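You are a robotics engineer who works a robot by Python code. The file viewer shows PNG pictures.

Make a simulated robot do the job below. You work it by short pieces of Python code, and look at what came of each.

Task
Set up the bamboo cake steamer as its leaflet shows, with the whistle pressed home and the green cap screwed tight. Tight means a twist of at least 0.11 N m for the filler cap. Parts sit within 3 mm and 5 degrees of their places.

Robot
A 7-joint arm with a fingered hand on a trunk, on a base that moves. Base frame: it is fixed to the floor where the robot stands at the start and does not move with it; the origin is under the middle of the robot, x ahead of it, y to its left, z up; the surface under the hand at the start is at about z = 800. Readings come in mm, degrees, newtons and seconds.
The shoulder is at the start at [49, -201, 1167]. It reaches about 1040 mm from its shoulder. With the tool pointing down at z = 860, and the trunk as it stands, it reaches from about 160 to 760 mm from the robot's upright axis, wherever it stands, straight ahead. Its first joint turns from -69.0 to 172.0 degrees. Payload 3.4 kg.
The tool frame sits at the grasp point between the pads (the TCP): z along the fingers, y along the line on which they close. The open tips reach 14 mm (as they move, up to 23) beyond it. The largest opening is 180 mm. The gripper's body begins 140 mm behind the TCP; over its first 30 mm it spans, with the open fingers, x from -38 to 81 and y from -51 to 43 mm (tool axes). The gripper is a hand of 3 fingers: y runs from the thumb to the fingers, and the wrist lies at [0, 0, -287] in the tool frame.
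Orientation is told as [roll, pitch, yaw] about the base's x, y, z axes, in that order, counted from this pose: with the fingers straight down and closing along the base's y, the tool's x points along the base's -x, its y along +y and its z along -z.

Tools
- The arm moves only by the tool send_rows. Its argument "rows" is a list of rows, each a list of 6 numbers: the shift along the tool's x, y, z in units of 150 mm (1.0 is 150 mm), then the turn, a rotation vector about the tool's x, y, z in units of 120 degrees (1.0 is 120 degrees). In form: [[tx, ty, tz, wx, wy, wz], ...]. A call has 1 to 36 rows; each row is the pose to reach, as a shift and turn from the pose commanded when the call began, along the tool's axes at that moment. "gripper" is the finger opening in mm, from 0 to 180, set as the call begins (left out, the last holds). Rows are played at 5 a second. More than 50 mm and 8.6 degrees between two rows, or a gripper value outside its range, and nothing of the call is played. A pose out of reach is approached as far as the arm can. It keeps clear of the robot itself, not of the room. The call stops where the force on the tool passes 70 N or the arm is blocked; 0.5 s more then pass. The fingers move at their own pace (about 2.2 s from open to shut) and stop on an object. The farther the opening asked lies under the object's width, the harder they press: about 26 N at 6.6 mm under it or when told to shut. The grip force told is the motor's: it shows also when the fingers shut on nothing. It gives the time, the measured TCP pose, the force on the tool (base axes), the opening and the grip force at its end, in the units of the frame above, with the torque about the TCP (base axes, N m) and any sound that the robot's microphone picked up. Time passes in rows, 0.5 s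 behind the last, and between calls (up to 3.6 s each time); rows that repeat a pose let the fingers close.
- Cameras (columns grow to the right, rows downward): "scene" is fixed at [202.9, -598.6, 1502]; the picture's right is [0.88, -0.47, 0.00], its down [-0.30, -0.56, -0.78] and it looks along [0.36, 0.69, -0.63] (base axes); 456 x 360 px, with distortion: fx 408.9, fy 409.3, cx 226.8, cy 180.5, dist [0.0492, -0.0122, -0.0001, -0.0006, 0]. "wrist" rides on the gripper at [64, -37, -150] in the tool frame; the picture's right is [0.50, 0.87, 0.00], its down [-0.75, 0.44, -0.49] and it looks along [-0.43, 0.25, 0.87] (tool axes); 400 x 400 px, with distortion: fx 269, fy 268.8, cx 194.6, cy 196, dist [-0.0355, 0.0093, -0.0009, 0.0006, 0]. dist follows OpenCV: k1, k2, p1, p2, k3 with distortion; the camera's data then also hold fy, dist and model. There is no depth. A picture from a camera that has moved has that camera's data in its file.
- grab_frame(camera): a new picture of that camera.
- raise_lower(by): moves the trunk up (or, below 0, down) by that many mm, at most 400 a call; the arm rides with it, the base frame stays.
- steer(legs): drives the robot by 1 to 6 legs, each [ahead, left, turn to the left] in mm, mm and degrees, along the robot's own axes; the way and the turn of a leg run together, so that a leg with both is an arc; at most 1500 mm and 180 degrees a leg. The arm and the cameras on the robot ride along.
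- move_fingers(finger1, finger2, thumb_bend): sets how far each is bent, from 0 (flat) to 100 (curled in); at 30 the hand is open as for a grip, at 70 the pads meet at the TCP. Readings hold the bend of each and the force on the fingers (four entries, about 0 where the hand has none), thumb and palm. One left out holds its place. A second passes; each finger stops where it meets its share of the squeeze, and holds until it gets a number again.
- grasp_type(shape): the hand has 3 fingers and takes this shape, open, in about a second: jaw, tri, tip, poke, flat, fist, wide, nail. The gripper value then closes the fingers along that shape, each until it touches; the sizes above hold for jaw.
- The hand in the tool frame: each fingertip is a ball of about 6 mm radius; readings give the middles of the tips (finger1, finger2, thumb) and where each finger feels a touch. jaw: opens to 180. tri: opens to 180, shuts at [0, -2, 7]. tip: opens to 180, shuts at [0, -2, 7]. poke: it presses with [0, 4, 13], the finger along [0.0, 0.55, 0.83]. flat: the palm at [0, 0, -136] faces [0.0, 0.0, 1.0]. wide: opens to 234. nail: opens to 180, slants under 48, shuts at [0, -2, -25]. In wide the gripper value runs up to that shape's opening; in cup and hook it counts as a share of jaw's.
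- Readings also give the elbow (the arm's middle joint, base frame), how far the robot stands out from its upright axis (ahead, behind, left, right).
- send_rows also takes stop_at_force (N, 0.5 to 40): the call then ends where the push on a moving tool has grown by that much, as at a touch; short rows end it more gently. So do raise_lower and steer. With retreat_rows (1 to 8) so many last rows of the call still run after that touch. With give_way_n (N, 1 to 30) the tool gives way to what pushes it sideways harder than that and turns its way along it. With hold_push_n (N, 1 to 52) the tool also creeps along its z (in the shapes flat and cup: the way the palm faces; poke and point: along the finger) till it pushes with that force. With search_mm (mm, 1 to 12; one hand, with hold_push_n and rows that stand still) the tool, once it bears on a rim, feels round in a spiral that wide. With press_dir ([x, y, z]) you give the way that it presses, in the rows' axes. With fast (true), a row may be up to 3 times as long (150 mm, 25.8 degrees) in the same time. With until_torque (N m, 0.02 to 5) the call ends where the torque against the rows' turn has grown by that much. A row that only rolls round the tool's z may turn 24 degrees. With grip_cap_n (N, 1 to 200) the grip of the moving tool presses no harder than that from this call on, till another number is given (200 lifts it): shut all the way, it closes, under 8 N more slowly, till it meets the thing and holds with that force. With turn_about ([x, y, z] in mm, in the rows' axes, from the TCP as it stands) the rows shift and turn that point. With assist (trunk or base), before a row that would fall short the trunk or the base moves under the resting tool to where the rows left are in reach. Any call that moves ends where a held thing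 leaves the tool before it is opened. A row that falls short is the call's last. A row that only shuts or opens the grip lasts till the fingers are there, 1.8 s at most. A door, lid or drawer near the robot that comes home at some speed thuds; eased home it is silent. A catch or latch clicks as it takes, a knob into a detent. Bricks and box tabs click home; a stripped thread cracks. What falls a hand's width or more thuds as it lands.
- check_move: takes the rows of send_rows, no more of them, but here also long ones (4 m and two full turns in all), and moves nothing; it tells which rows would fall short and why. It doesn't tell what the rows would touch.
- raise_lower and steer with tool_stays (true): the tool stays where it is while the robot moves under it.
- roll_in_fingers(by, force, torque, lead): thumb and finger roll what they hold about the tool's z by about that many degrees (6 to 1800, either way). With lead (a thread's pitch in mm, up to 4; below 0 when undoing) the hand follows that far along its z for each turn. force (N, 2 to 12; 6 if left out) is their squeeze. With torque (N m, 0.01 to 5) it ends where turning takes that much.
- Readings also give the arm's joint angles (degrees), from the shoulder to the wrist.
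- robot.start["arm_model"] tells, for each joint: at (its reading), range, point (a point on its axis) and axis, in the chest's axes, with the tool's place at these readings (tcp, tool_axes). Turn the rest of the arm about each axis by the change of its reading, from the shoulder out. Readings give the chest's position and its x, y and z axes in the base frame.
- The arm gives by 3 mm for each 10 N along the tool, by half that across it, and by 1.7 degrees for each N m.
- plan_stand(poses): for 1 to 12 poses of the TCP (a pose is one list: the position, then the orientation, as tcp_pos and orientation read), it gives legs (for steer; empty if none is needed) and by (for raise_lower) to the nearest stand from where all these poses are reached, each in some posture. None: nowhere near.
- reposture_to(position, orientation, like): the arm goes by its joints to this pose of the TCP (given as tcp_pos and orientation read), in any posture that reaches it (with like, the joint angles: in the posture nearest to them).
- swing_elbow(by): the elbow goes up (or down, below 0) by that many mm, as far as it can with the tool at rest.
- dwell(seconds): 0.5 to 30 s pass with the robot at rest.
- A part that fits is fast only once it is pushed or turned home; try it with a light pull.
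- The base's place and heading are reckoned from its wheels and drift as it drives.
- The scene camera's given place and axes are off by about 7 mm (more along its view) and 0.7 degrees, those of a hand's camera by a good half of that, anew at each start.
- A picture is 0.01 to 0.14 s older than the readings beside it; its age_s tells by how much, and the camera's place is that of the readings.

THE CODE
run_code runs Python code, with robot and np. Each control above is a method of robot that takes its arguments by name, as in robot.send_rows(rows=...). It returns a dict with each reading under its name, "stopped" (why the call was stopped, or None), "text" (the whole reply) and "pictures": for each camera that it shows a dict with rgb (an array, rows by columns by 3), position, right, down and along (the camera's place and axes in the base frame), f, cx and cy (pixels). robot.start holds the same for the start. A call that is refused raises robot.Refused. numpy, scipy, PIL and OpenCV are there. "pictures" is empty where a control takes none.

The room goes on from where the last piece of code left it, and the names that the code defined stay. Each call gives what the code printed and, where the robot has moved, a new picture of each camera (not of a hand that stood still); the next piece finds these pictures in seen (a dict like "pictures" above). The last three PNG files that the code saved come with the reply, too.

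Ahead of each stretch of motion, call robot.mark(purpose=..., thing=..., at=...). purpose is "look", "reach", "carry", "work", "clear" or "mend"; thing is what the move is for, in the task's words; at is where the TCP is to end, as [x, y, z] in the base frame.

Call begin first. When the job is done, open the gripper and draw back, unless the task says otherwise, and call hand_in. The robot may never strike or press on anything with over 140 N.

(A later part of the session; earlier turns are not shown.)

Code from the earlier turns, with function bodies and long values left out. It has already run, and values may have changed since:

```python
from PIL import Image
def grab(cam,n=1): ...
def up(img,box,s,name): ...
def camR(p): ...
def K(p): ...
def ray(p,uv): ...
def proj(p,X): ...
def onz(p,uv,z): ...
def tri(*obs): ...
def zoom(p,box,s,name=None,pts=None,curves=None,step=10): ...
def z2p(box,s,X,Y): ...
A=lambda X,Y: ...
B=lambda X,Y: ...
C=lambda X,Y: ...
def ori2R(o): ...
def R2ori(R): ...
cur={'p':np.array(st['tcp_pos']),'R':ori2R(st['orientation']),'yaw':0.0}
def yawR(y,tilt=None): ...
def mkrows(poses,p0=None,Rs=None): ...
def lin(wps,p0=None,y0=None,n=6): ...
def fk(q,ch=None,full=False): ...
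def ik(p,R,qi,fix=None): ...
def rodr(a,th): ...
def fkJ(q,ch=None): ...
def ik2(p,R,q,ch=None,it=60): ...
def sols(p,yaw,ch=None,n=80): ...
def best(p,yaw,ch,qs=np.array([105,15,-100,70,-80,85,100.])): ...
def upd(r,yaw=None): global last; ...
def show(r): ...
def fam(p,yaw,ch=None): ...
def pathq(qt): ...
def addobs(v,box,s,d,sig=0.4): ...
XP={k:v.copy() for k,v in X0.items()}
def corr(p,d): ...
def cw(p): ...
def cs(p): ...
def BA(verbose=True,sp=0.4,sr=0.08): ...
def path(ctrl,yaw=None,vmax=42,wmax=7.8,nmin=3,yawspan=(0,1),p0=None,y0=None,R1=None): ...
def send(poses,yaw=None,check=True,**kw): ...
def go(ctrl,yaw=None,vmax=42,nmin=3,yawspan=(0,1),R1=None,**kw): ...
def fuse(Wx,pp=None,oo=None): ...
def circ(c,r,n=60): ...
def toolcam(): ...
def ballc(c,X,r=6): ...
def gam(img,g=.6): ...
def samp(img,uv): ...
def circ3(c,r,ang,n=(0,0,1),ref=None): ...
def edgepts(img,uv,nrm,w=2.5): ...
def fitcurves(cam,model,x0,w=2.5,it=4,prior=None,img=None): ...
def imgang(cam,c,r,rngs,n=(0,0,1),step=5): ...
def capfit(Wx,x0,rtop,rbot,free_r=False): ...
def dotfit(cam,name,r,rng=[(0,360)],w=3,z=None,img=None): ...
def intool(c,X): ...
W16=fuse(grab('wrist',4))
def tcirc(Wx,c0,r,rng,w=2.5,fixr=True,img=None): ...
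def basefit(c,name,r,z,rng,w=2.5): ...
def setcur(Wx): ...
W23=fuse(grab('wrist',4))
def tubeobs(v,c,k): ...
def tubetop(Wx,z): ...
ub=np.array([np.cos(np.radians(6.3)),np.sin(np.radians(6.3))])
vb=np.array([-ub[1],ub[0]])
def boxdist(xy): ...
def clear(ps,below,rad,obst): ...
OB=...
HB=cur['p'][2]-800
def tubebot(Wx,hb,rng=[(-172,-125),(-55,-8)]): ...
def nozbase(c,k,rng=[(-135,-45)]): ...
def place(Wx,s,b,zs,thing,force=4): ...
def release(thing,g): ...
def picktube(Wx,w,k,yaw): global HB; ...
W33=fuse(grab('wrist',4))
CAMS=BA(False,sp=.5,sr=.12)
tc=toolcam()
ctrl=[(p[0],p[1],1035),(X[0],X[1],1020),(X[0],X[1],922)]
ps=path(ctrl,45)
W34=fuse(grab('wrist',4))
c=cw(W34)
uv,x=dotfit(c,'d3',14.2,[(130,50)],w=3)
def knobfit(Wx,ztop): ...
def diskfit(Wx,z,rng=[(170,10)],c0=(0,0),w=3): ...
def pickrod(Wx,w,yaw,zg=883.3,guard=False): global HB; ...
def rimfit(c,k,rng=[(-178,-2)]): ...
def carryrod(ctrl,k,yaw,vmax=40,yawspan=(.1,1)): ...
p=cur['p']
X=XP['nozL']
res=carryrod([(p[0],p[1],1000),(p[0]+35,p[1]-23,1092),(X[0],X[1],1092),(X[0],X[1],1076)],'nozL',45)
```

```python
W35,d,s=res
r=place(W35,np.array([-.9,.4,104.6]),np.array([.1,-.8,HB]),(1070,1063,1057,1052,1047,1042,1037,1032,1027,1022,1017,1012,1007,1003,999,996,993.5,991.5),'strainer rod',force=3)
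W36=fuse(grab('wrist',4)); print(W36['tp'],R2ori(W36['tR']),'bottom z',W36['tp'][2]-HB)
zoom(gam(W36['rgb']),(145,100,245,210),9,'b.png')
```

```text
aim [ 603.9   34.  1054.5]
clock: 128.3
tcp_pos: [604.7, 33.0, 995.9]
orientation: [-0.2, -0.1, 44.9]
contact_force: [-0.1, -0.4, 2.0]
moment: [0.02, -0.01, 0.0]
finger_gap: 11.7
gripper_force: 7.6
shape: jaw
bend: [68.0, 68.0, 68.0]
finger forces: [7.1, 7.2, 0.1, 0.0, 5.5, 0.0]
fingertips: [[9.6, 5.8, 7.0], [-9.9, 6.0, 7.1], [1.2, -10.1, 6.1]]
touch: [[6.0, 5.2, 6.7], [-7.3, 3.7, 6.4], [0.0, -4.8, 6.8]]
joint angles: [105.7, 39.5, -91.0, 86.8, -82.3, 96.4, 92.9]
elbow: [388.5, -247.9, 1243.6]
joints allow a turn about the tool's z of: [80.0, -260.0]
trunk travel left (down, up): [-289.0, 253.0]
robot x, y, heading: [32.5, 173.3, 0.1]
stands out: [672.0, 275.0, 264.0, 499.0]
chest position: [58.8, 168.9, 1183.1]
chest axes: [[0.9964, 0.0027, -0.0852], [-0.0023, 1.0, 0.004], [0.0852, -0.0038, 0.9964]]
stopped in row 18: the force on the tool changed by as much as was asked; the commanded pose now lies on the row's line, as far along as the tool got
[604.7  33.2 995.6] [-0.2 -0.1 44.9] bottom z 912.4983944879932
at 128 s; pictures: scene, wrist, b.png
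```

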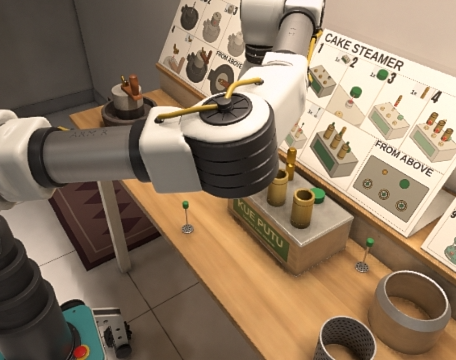

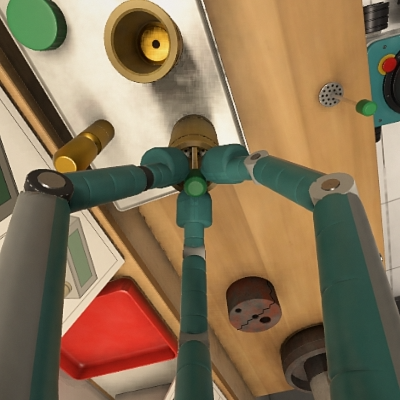

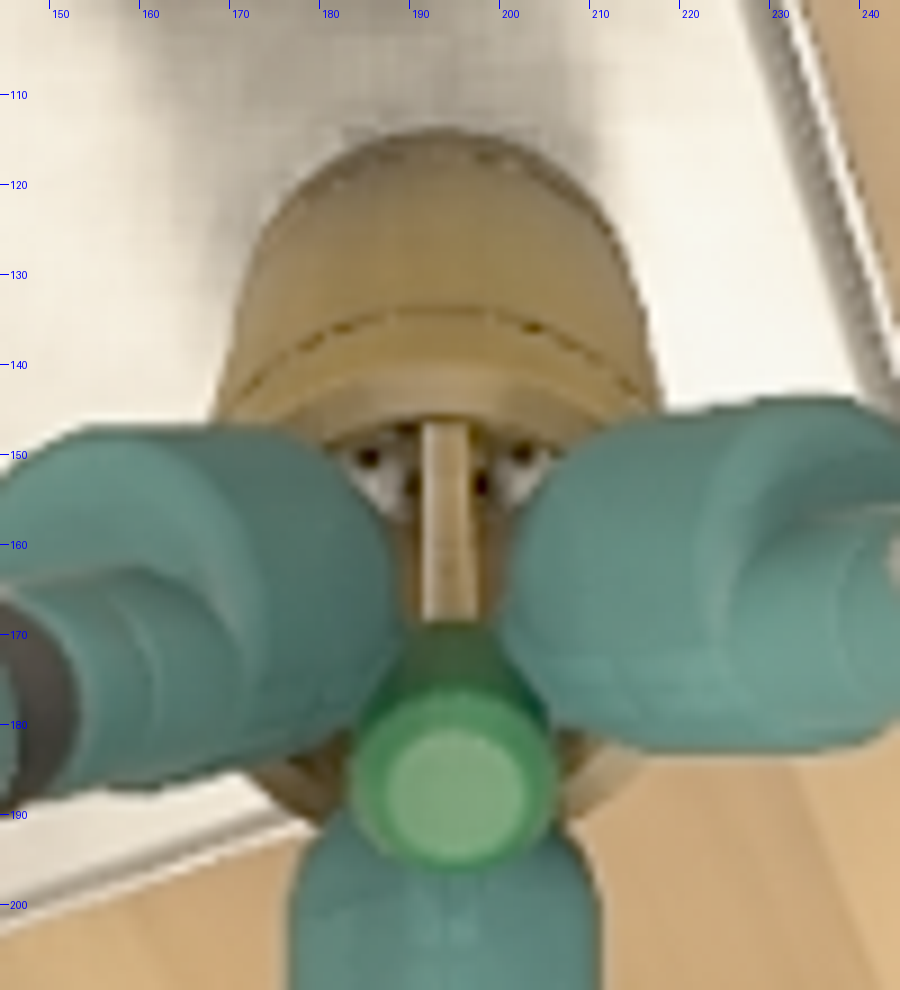

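```python
OB['rodL']=(XP['nozL'],7,998)
r=release('strainer rod',32); cur['p']=(cur['p']+W36['tp'])/2
X=XP['k2']; p=cur['p']
ctrl=[(p[0],p[1],1030),(p[0],p[1],1052),(X[0]+10,X[1],1040),(X[0],X[1],922)]
ps=path(ctrl,55); print([ (round(float(np.linalg.norm(q[:2]-p[:2]))),round(q[2])) for q,_ in ps])
robot.mark(purpose='reach',thing='strainer rod',at=[round(X[0]),round(X[1]),922])
r=go(ctrl,yaw=55,yawspan=(.2,1))
W37=fuse(grab('wrist',4)); print(W37['tp'],R2ori(W37['tR']))
c=cw(W37); uv,x=dotfit(c,'d2',14.2,[(130,50)],w=3); w=intool(c,np.r_[x[:2],884.5]); print(w,intool(c,XP['k2']))
zoom(gam(W37['rgb']),(160,100,226,180),10,'b.png',curves=[proj(c,circ(np.r_[x[:2],z],rr)) for z,rr in((884.5,5),(882.5,7),(871,7),(802.3,x[2]))])
```

```text
gap 32.3 [0.0, 0.1, 0.1, 0.0, 0.0, 0.0] [0.4, 0.4, -0.7]
[(0, 1006), (0, 1028), (21, 1048), (60, 1047), (99, 1042), (132, 1022), (152, 989), (162, 954), (166, 932), (167, 922)]
10 rows
{'stopped': None, 'clock': 132.4, 'tcp_pos': [437.2, 53.1, 922.2], 'orientation': [0.0, -0.1, 55.2], 'contact_force': [-0.1, 0.4, 0.8], 'moment': [-0.02, -0.02, -0.03], 'finger_gap': 32.9, 'gripper_force': 0.0, 'fingertips': [[18.8, 11.1, 6.7], [-19.5, 10.9, 7.1], [-0.3, -22.5, 7.7]], 'joint angles': [100.9, 48.0, -92.6, 119.9, -85.8, 89.7, 106.7]}
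[437.9  52.7 921.4] [-0.  -0.1 55.2]
d2 [438.39, 53.89, 14.14] 0.12 [192.5 130.4]
[-1.2  0.3 36.9] [-0.4 -0.6 36.9]
at 132 s; pictures: scene, wrist, b.png
```

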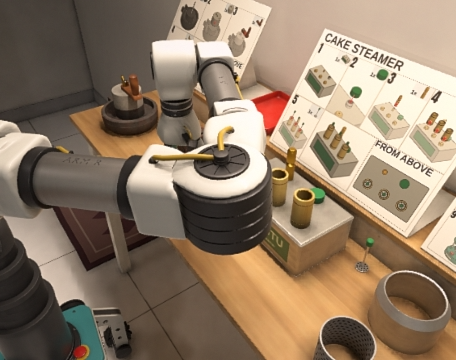

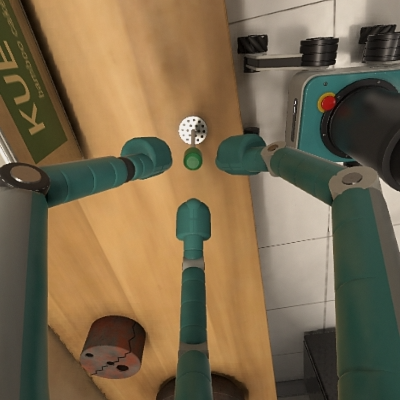

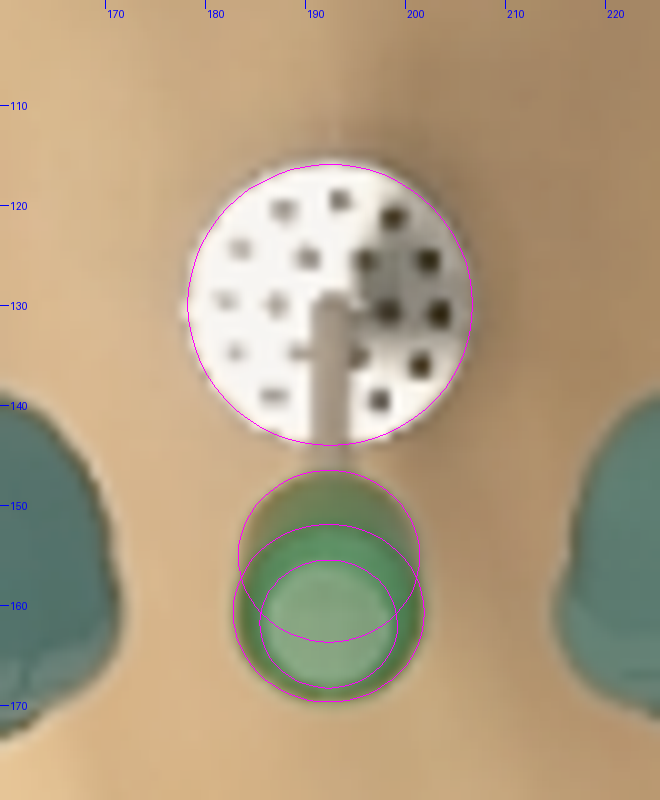

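```python
Wb=pickrod(W37,w-[0,.4,0],55)
if Wb is not None:
    OB.pop('k2'); p=cur['p']; X=XP['nozM']
    res=carryrod([(p[0],p[1],1000),(p[0]+70,p[1]-60,1094),(X[0],X[1],1092),(X[0],X[1],1076)],'nozM',45)
```

```text
4 rows
{'stopped': None, 'clock': 133.6, 'tcp_pos': [439.2, 53.4, 883.3], 'orientation': [0.0, -0.1, 55.2], 'contact_force': [1.2, 0.6, 0.2], 'moment': [-0.01, 0.01, -0.01], 'finger_gap': 28.1, 'gripper_force': 0.1, 'fingertips': [[16.9, 10.7, 5.9], [-16.8, 10.5, 7.0], [-0.3, -20.4, 7.1]], 'joint angles': [97.3, 47.7, -94.4, 119.8, -90.1, 87.1, 107.0]}
[439.4  53.8 883.4] knob (array([0.4, 0.3]), 0.12) disk (array([ 0.9,  0.1, 81.1]), np.float64(14.15), 0.13) [0.0, 0.1, 0.0, 0.0, 0.0, 0.0]
{'stopped': None, 'clock': 135.3, 'tcp_pos': [439.3, 53.1, 883.1], 'orientation': [0.0, -0.1, 55.2], 'contact_force': [-0.5, -0.1, -0.2], 'moment': [-0.02, 0.0, -0.02], 'finger_gap': 13.1, 'gripper_force': 7.5, 'fingertips': [[9.2, 4.8, 7.1], [-9.4, 5.0, 7.3], [0.2, -12.3, 5.7]], 'joint angles': [97.2, 47.8, -94.4, 119.8, -90.2, 87.1, 106.9]}
[[6.3, 3.0, 7.3], [-5.9, 3.0, 6.5], [-0.3, -8.4, 5.8]] [6.9, 6.7, 0.0, 0.0, 6.8, 0.0]
disk (array([ 0.4, -0.2, 81.1]), np.float64(14.15), 0.13)
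{'nozR': 50, 'nozM': 21, 'nozL': 50, 'rodL': 51}
12 rows
{'stopped': None, 'clock': 138.2, 'tcp_pos': [611.8, -48.2, 1075.5], 'orientation': [0.3, 0.0, 44.8], 'contact_force': [-0.2, -0.1, 0.3], 'moment': [0.02, -0.01, 0.02], 'finger_gap': 13.1, 'gripper_force': 6.9, 'fingertips': [[9.2, 4.8, 7.1], [-9.4, 5.0, 7.3], [0.2, -12.3, 5.7]], 'joint angles': [112.9, 45.2, -91.1, 80.9, -79.1, 103.9, 82.3]}
[ 611.3  -48.2 1074.7] [ 0.2  0.1 44.8]
disk (array([ 0.6, -0.7, 81.1]), np.float64(14.16), 0.35) tube [ -2.2   0.2 103.4] [  0.1  -1.4 103.4] (array([611.8, -49.2]), 0.49)
at 138 s; pictures: scene, wrist, a.png, b.png
```

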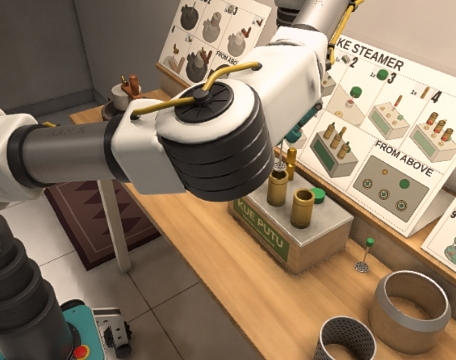

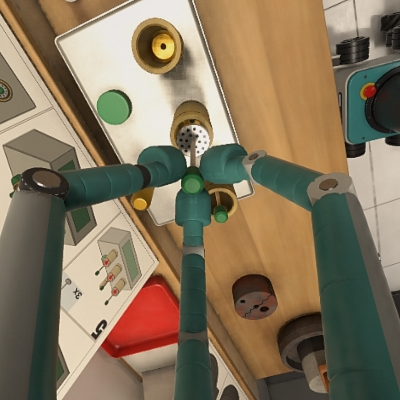

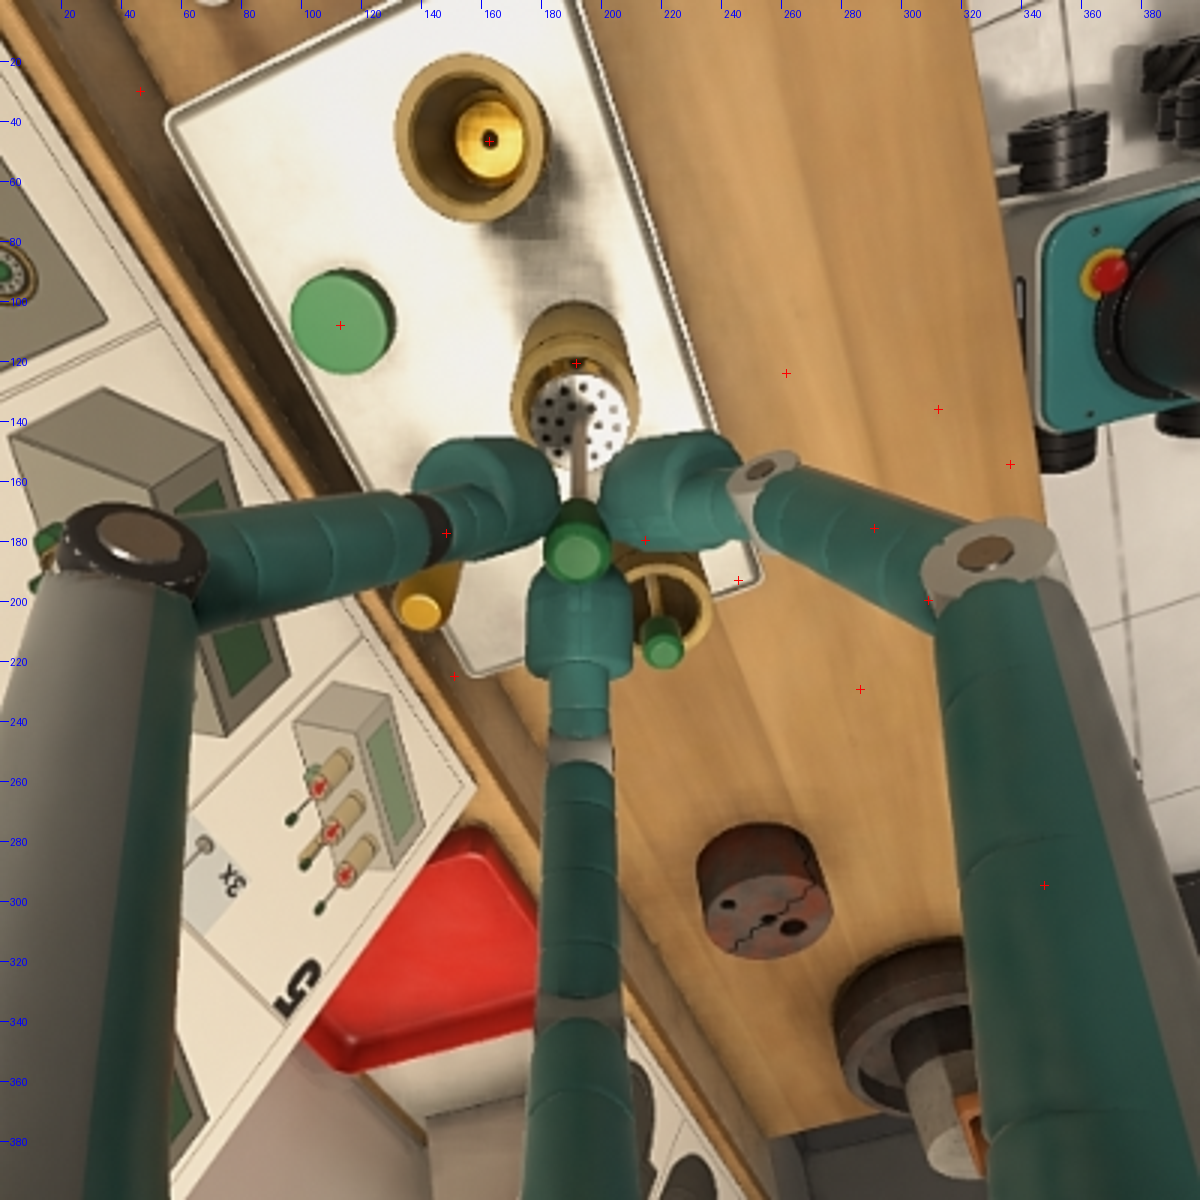

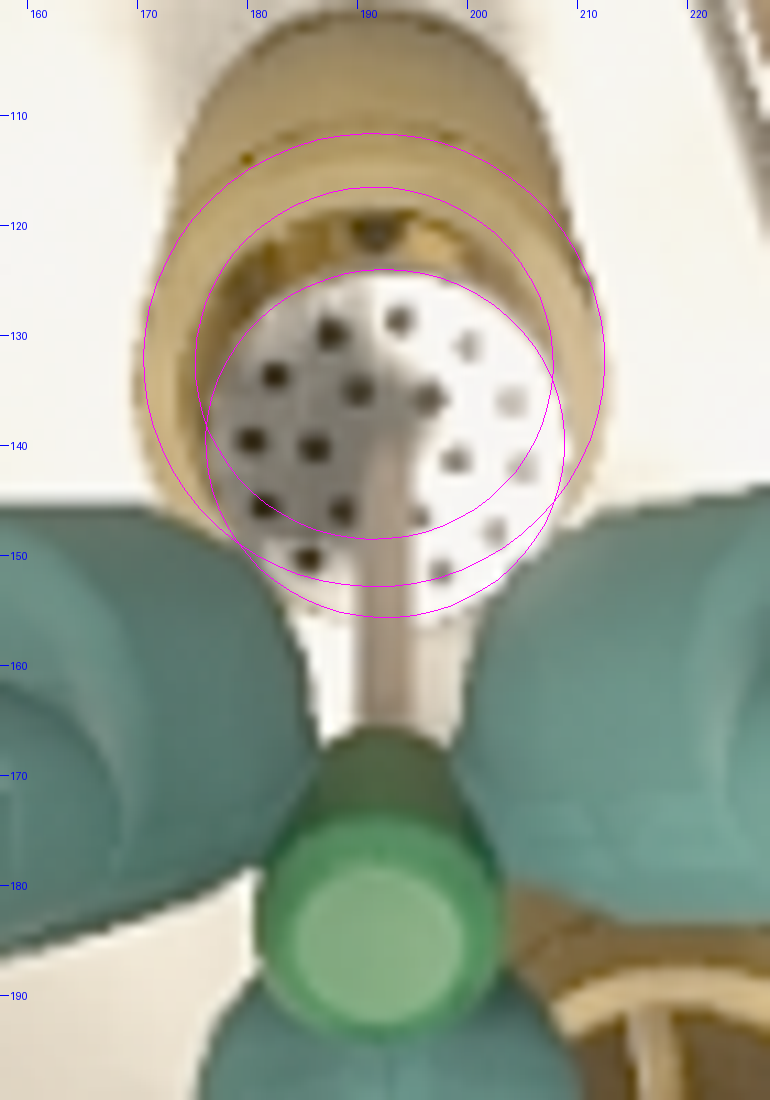

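```python
def rimfit(c,k):
    X=np.r_[XP[k][:2],971.3]; a=imgang(c,X,15.4,[(-160,-20)],step=4); a2=imgang(c,X,19.9,[(160,185),(-5,20)],step=4)
    x,e,E=fitcurves(c,lambda x,da:[circ3([x[0],x[1],X[2]],15.4,a+da),circ3([x[0],x[1],X[2]],19.9,a2+da)],X[:2],w=1.8,img=c['rgb']); return x,round(e,2)
W38,d,s=res; c=cw(W38); rf=rimfit(c,'nozM'); s=intool(c,np.r_[rf[0],971.3]); print(rf,s,d)
if np.linalg.norm(s[:2]-[-1.9,-.1])<1:
    r=place(W38,s,np.array([d[0],d[1],HB]),(1069,1063,1057,1052,1047,1042,1037,1032,1027,1022,1017,1012,1007,1003,999,996,993.5,991.5),'strainer rod',force=3)
    W39=fuse(grab('wrist',4)); print(W39['tp'],R2ori(W39['tR']),'bottom z',W39['tp'][2]-HB)
    zoom(gam(W39['rgb']),(145,100,245,210),8,'b.png')
```

```text
(array([613. , -47.6]), 0.55) [ -1.9  -1.1 103.4] [ 0.6 -0.7 81.1]
at 138 s; pictures: none, as the robot has not moved
```

```python
ims=[]
for xy in (rf[0],XP['nozM'][:2]):
    ims.append(zoom(gam(W38['rgb']),(164,95,220,155),11,curves=[proj(c,circ(np.r_[xy,971.3],19.9)),proj(c,circ(np.r_[xy,971.3],15.4)),proj(c,circ(np.r_[xy,898.8],20)),proj(c,circ(np.r_[xy,912.8],2.85))]))
M=Image.new('RGB',(1232,660)); M.paste(ims[0],(0,0)); M.paste(ims[1],(616,0)); M.save('b.png')
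print(dotfit(c,'nozR',2.85)[1])
```

```text
nozR [620.76, -126.17, 2.73] 0.13 [162.9  46.1]
[ 620.8 -126.2    2.7]
at 138 s; pictures: b.png
```

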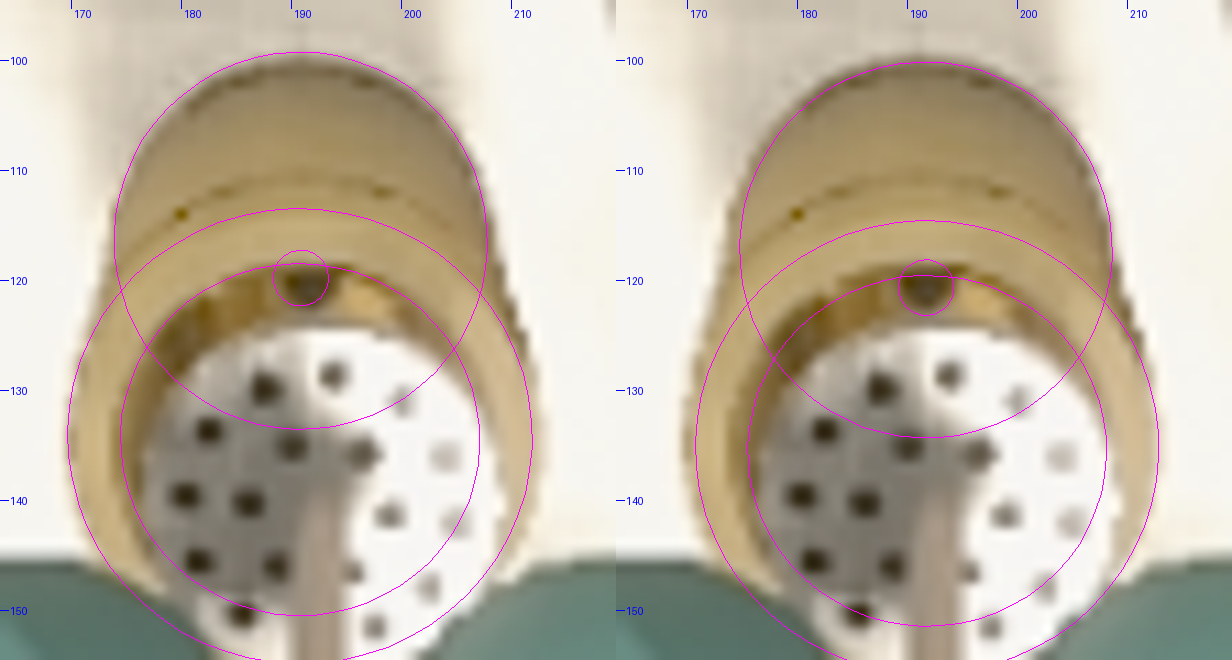

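```python
r=place(W38,np.array([-2.05,-.3,103.4]),np.array([d[0],d[1],HB]),(1069,1063,1057,1052,1047,1042,1037,1032,1027,1022,1017,1012,1007,1003,999,996,993.5,991.5),'strainer rod',force=3)
W39=fuse(grab('wrist',4)); print(W39['tp'],R2ori(W39['tR']),'bottom z',W39['tp'][2]-HB)
zoom(gam(W39['rgb']),(145,100,245,210),8,'b.png')
# surroundings of the last rod
c38=cw(W38); c26=CAMS['W26']; c23=CAMS['W23']
e1=onz(c26,z2p((0,0),3,490,200),897); e2=onz(c26,z2p((0,0),3,318,585),897); print('box right edge',e1,e2)
print('wall foot',onz(c23,z2p((0,0),3,300,808),800),onz(c23,z2p((0,0),3,600,838),800))
print('ledge edge',onz(c23,z2p((0,0),3,110,995),897),onz(c23,z2p((0,0),3,500,1018),897),'leaflet foot',onz(c23,z2p((0,0),3,330,1048),897))
print('pot',onz(c26,z2p((0,0),3,132,200),800),onz(c23,z2p((0,0),3,328,660),800))
```

```text
aim [ 612.9  -46.1 1054.7]
clock: 142.6
tcp_pos: [614.4, -44.8, 996.1]
orientation: [0.0, 0.1, 44.8]
contact_force: [-0.6, 0.7, 1.4]
moment: [-0.01, -0.03, 0.02]
finger_gap: 13.7
gripper_force: 6.7
shape: jaw
bend: [68.0, 68.0, 67.0]
finger forces: [6.9, 6.7, 0.0, 0.0, 7.6, 0.1]
fingertips: [[8.8, 4.8, 5.9], [-9.7, 5.0, 5.7], [0.2, -12.3, 5.7]]
touch: [[6.6, 3.5, 6.3], [-5.9, 3.1, 5.9], [-0.6, -8.2, 6.4]]
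joint angles: [106.7, 47.0, -93.6, 85.1, -82.4, 96.2, 83.7]
elbow: [355.4, -287.0, 1245.3]
joints allow a turn about the tool's z of: [90.0, -250.0]
trunk travel left (down, up): [-294.0, 249.0]
robot x, y, heading: [32.5, 173.3, 0.1]
stands out: [673.0, 275.0, 264.0, 540.0]
chest position: [57.5, 169.3, 1187.6]
chest axes: [[0.9967, 0.0027, -0.0809], [-0.0023, 1.0, 0.0044], [0.0809, -0.0042, 0.9967]]
stopped in row 18: the force on the tool changed by as much as was asked; the commanded pose now lies on the row's line, as far along as the tool got
[613.8 -44.7 995.9] [ 0.1  0.1 44.8] bottom z 912.4226728384085
box right edge [ 588.7 -179.6  897. ] [ 729.  -163.6  897. ]
wall foot [ 780.1 -297.6  800. ] [ 763.5 -165.   800. ]
ledge edge [ 778.4 -332.6  897. ] [ 756.3 -205.1  897. ] leaflet foot [ 789.1 -258.7  897. ]
pot [ 679.4 -298.2  800. ] [ 697.5 -294.5  800. ]
at 143 s; pictures: scene, wrist, b.png
```

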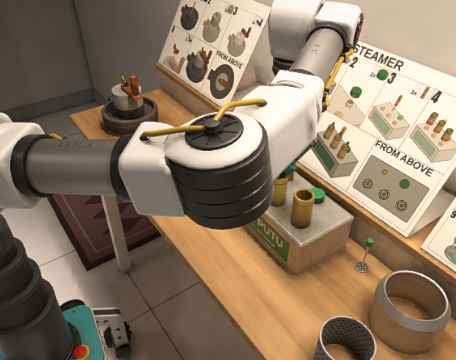

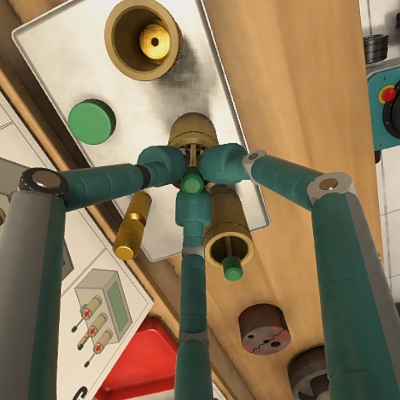

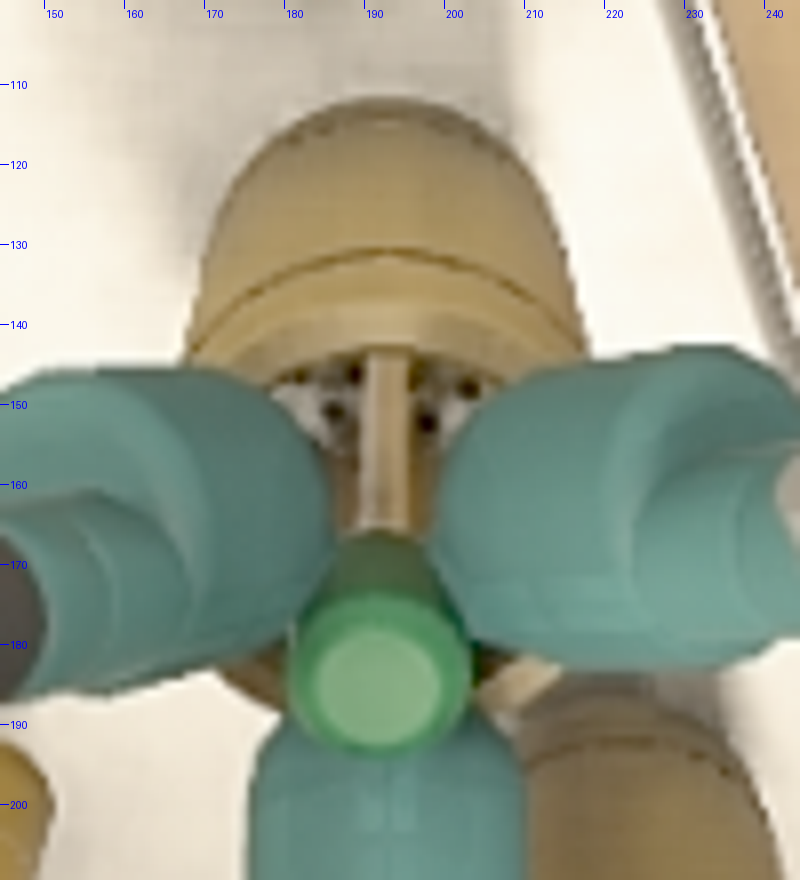

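```python
k1=XP['k1'][:2]
def line(a,z,b0=-120,b1=260): return np.array([np.r_[k1+ub*a+vb*b,z] for b in np.linspace(b0,b1,20)])
zoom(gam(W16['rgb']),(60,0,330,200),5,'a.png',curves=[proj(CAMS['W16'],line(a,897)) for a in(30,40,50,60)])
zoom(gam(W23['rgb']),(30,240,260,400),5,'b.png',curves=[proj(CAMS['W23'],line(a,897,-120,-30)) for a in(30,40,50,60)])
print(CAMS['W16']['position'],(CAMS['W16']['position'][:2]-k1)@ub)
```

```text
[ 742.7 -137.4 1060.9] 26.061916757033114
at 143 s; pictures: a.png, b.png
```

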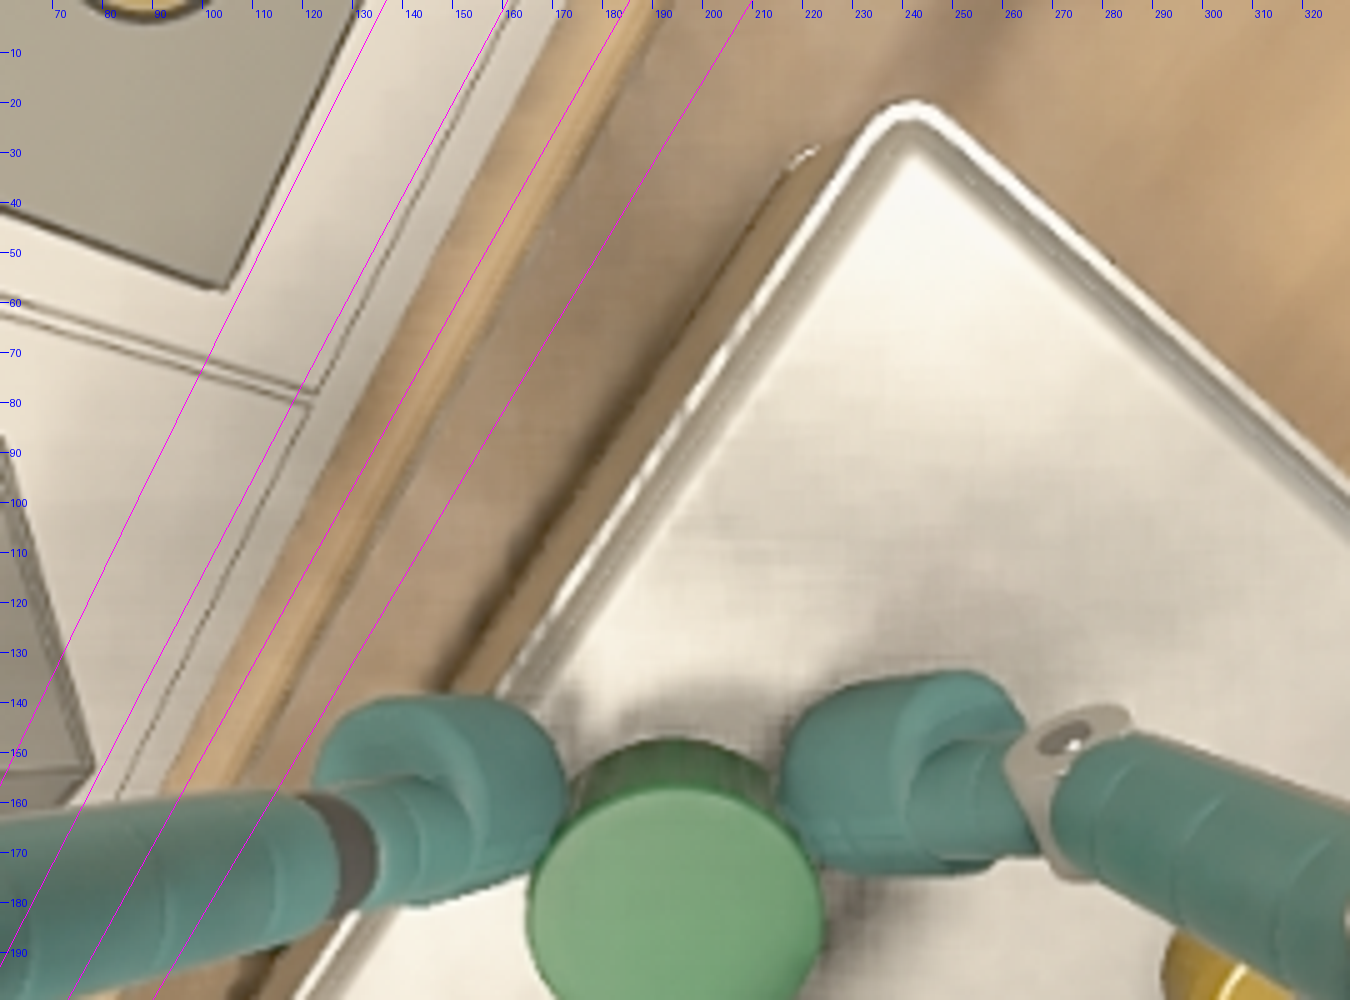

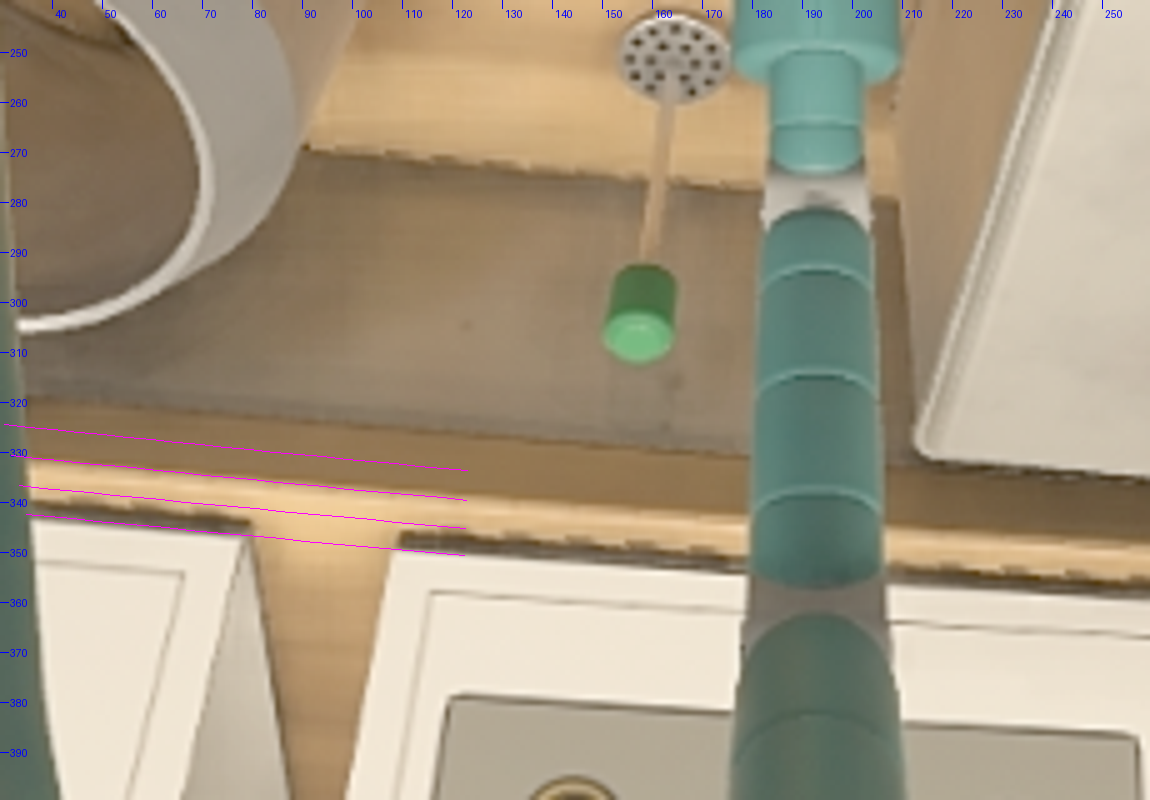

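```python
OB['rodM']=(XP['nozM'],7,998)
r=release('strainer rod',29); cur['p']=(cur['p']+W39['tp'])/2
X=XP['k1']; p=cur['p']
ctrl=[(p[0],p[1],1030),(p[0],p[1],1052),(X[0]-6,X[1]+4,1045),(X[0],X[1],926)]
ps=path(ctrl,36.3); print([ (round(float(np.linalg.norm(q[:2]-p[:2]))),round(q[2])) for q,_ in ps], clear(ps,14,45,{k:OB[k] for k in('nozR','cap','whis')}))
robot.mark(purpose='reach',thing='strainer rod',at=[round(X[0]),round(X[1]),926])
r=go(ctrl,yaw=36.3,yawspan=(.2,1))
W40=fuse(grab('wrist',4)); print(W40['tp'],R2ori(W40['tR']))
c=cw(W40); uv,x=dotfit(c,'d1',14.2,[(130,50)],w=3); w=intool(c,np.r_[x[:2],884.5]); print(w,intool(c,XP['k1']))
zoom(W40,(0,0,400,400),3,'a.png',step=20)
zoom(gam(W40['rgb']),(160,100,226,180),10,'b.png',curves=[proj(c,circ(np.r_[x[:2],z],rr)) for z,rr in((884.5,5),(882.5,7),(871,7),(802.3,x[2]))])
```

```text
gap 30.0 [0.1, 0.0, 0.0, 0.0, 0.0, 0.1] [0.3, 0.0, 0.4]
[(0, 1005), (0, 1028), (21, 1048), (60, 1049), (99, 1049), (138, 1043), (172, 1024), (195, 992), (206, 958), (209, 936), (209, 926)] {'box': 17, 'nozR': 19, 'whis': 31}
11 rows
{'stopped': None, 'clock': 146.7, 'tcp_pos': [724.8, -222.3, 926.4], 'orientation': [-0.1, -0.1, 36.1], 'contact_force': [-0.3, 0.6, -0.8], 'moment': [-0.02, -0.01, -0.02], 'finger_gap': 30.6, 'gripper_force': 0.1, 'fingertips': [[18.2, 10.0, 6.4], [-17.3, 10.3, 7.0], [-0.4, -19.3, 6.6]], 'joint angles': [99.0, 45.2, -93.8, 49.4, -87.6, 91.4, 58.1]}
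[ 724.6 -222.3  926.3] [-0.1 -0.1 36.1]
d1 [725.72, -220.99, 14.01] 0.13 [192.5 129.4]
[-1.6  0.4 41.8] [-1.1 -0.4 41.8]
at 147 s; pictures: scene, wrist, a.png, b.png
```

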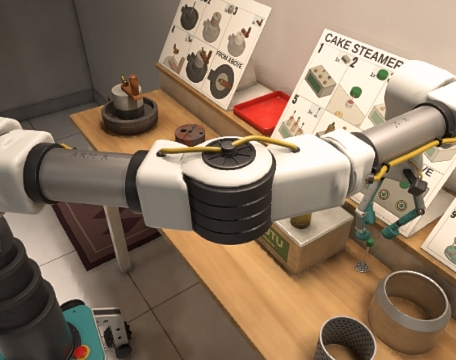

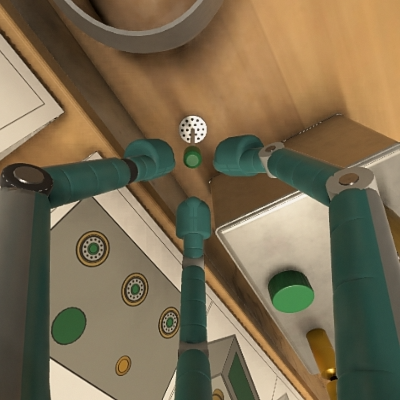

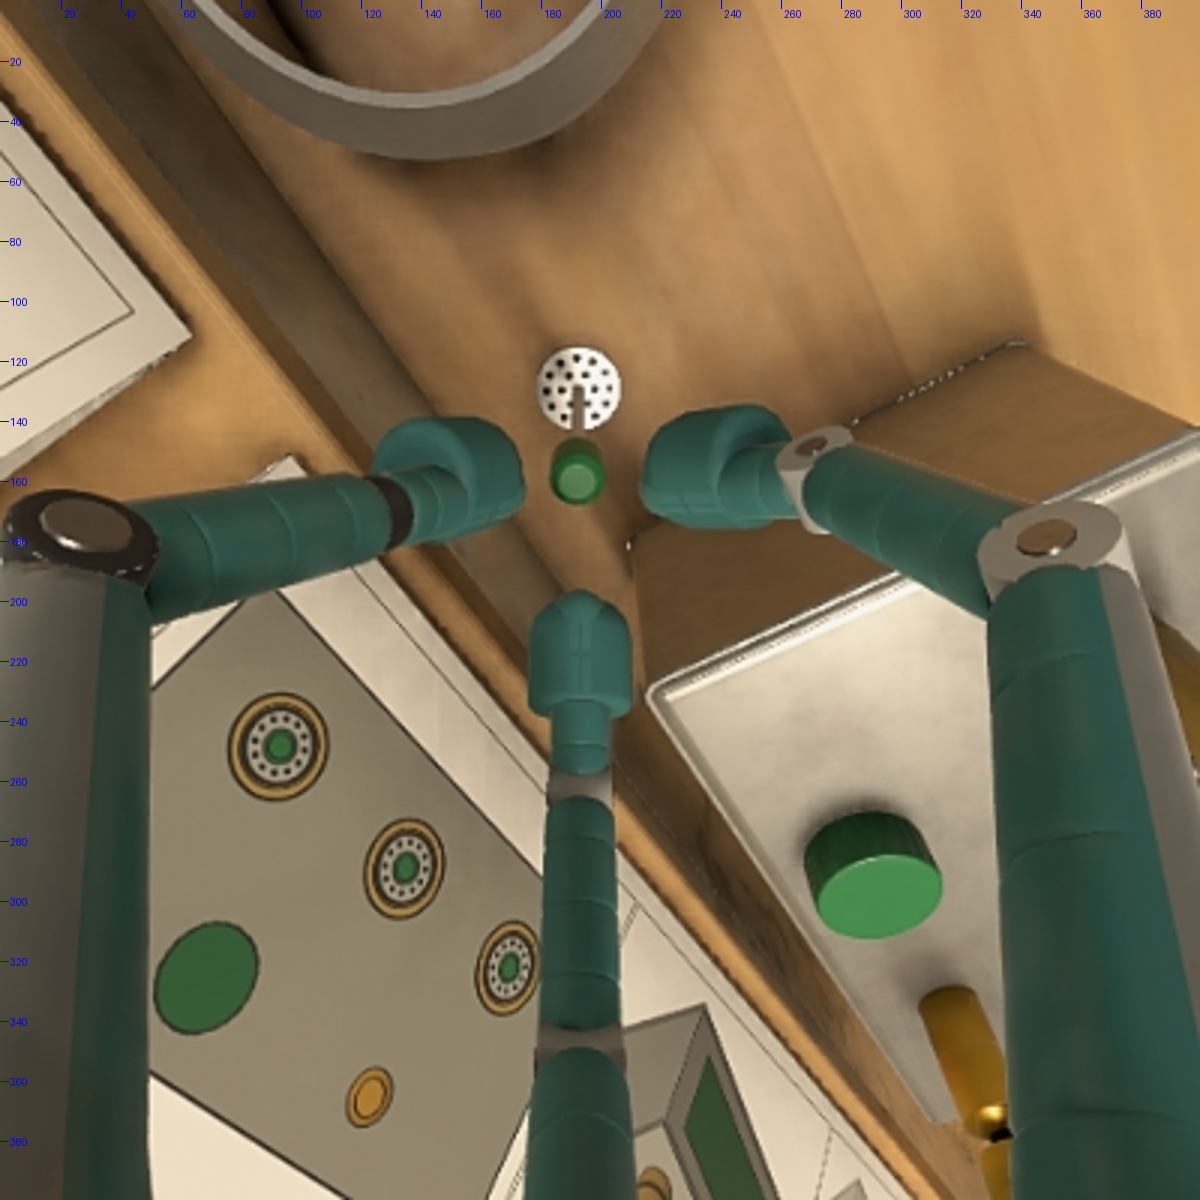

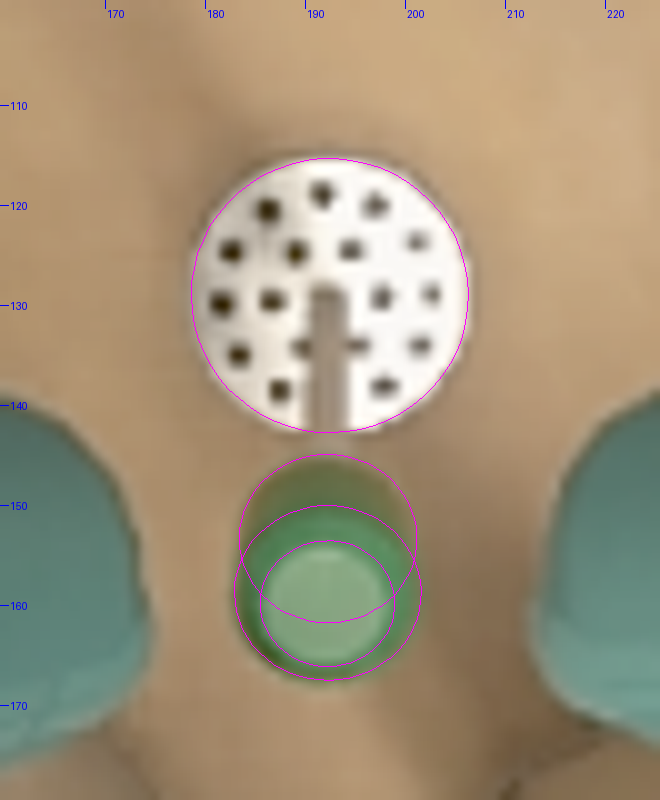

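```python
Wb=pickrod(W40,w,36.3,guard=True)
if Wb is not None:
    OB.pop('k1'); p=cur['p']; X=XP['nozR']
    res=carryrod([(p[0],p[1],960),(p[0]-10,p[1],1092),(X[0],X[1],1094),(X[0],X[1],1076)],'nozR',40,vmax=38,yawspan=(.5,1))
```

```text
6 rows
{'stopped': None, 'clock': 149.0, 'tcp_pos': [726.4, -222.3, 883.3], 'orientation': [-0.1, -0.1, 36.1], 'contact_force': [0.3, 0.3, -0.2], 'moment': [-0.02, 0.02, 0.03], 'finger_gap': 27.3, 'gripper_force': 0.0, 'fingertips': [[17.2, 10.8, 7.4], [-17.5, 9.9, 7.3], [-0.4, -19.3, 6.6]], 'joint angles': [95.7, 44.9, -95.5, 49.1, -86.6, 86.9, 58.1]}
[ 726.5 -222.1  883. ] knob (array([-0., -0.]), 0.26) disk (array([ 0.5, -0.2, 80.7]), np.float64(14.15), 0.13) [0.0, 0.0, 0.0, 0.0, 0.1, 0.0]
{'stopped': None, 'clock': 150.7, 'tcp_pos': [726.1, -222.3, 883.4], 'orientation': [-0.1, -0.1, 36.1], 'contact_force': [-1.3, 0.3, -0.2], 'moment': [-0.03, -0.02, -0.05], 'finger_gap': 8.8, 'gripper_force': 7.6, 'fingertips': [[11.0, 5.5, 7.0], [-10.0, 6.4, 6.6], [0.1, -7.7, 7.7]], 'joint angles': [95.7, 45.0, -95.5, 49.2, -86.6, 86.8, 58.2]}
[[6.6, 5.1, 6.3], [-6.0, 4.6, 7.3], [0.0, -4.6, 7.0]] [6.6, 7.0, 0.1, 0.0, 6.7, 0.0]
disk (array([-0.5,  0.9, 80.9]), np.float64(14.15), 0.14)
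at 151 s; pictures: scene, wrist, b.png
```

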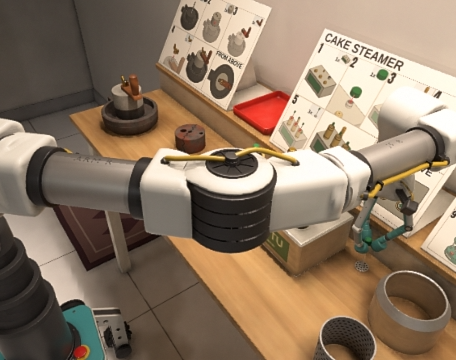

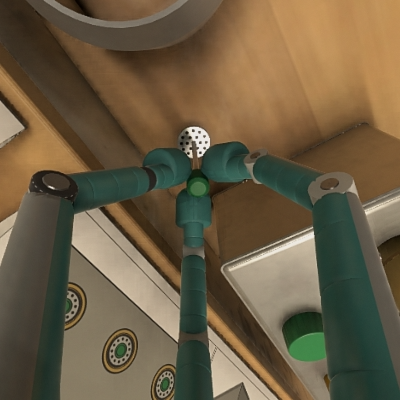

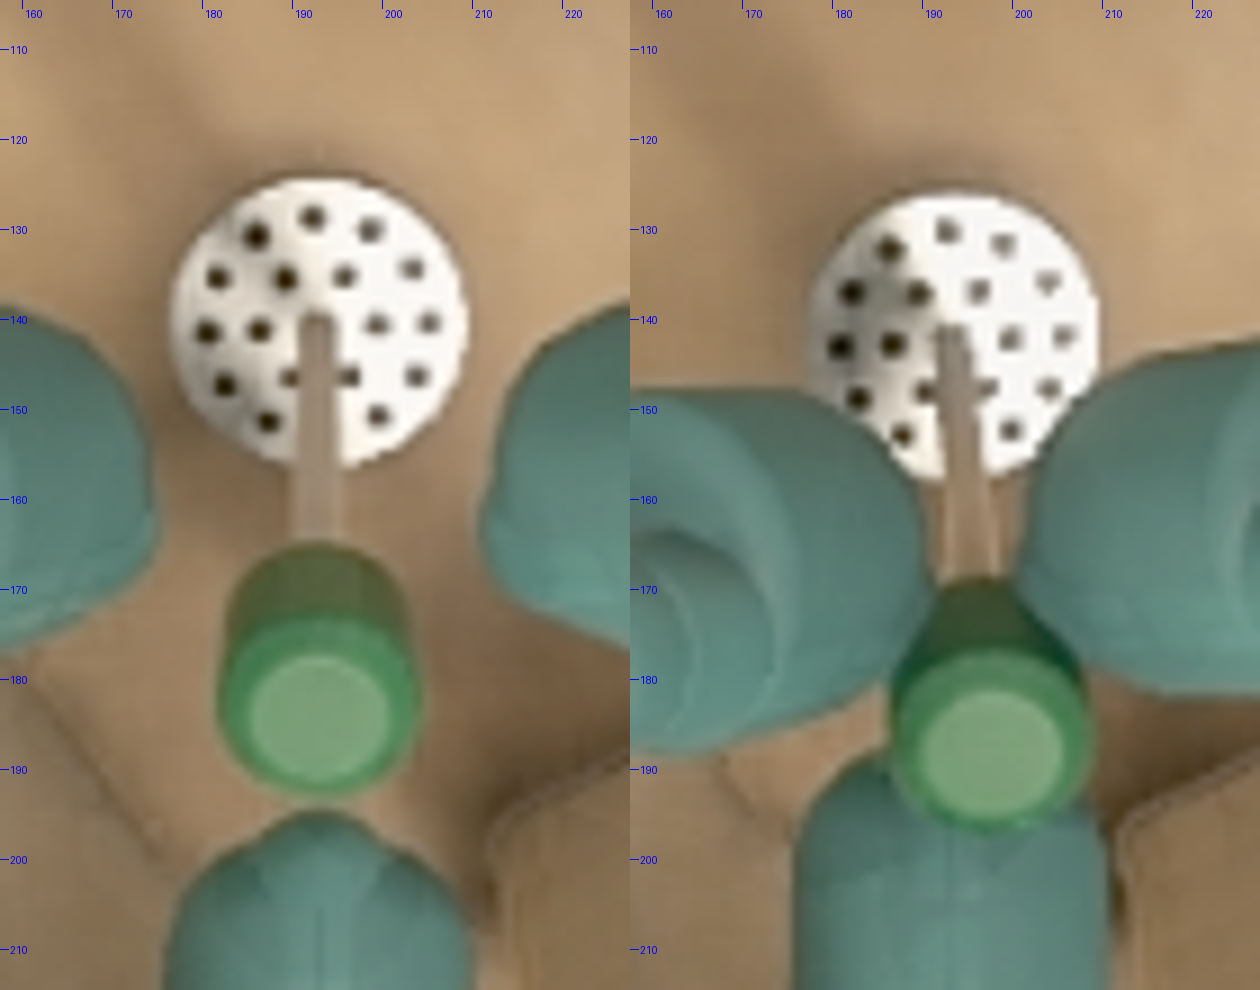

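```python
Wc=fuse(grab('wrist',4))
def ktop(Wx): return tcirc(Wx,np.array([-.3,3,-1.3]),5,[(0,360)],w=3,fixr=False)
print(ktop(seen['wrist']),ktop(Wc),diskfit(Wc,HB-2.3))
print([tcirc(Wx,np.array([0,y,-1.3]),5,[(0,360)],w=3,fixr=False) for Wx,y in((W35,2),(W36,2),(W38,0),(W39,0))])
zoom(gam(Wc['rgb']),(158,105,228,215),9,'b.png')
```

```text
(array([-0.9,  3.9, -1.3]), np.float64(4.77), 0.12) (array([-0.9,  3.9, -1.3]), np.float64(4.77), 0.11) (array([-0.5,  0.9, 80.9]), np.float64(14.15), 0.14)
[(array([-1.1,  2.7, -1.3]), np.float64(4.73), 0.16), (array([-1.4,  2.3, -1.3]), np.float64(4.75), 0.19), (array([-0.9, -0.2, -1.3]), np.float64(4.72), 0.16), (array([ 0.6, -0. , -1.3]), np.float64(6.05), 0.52)]
at 151 s; pictures: b.png
```

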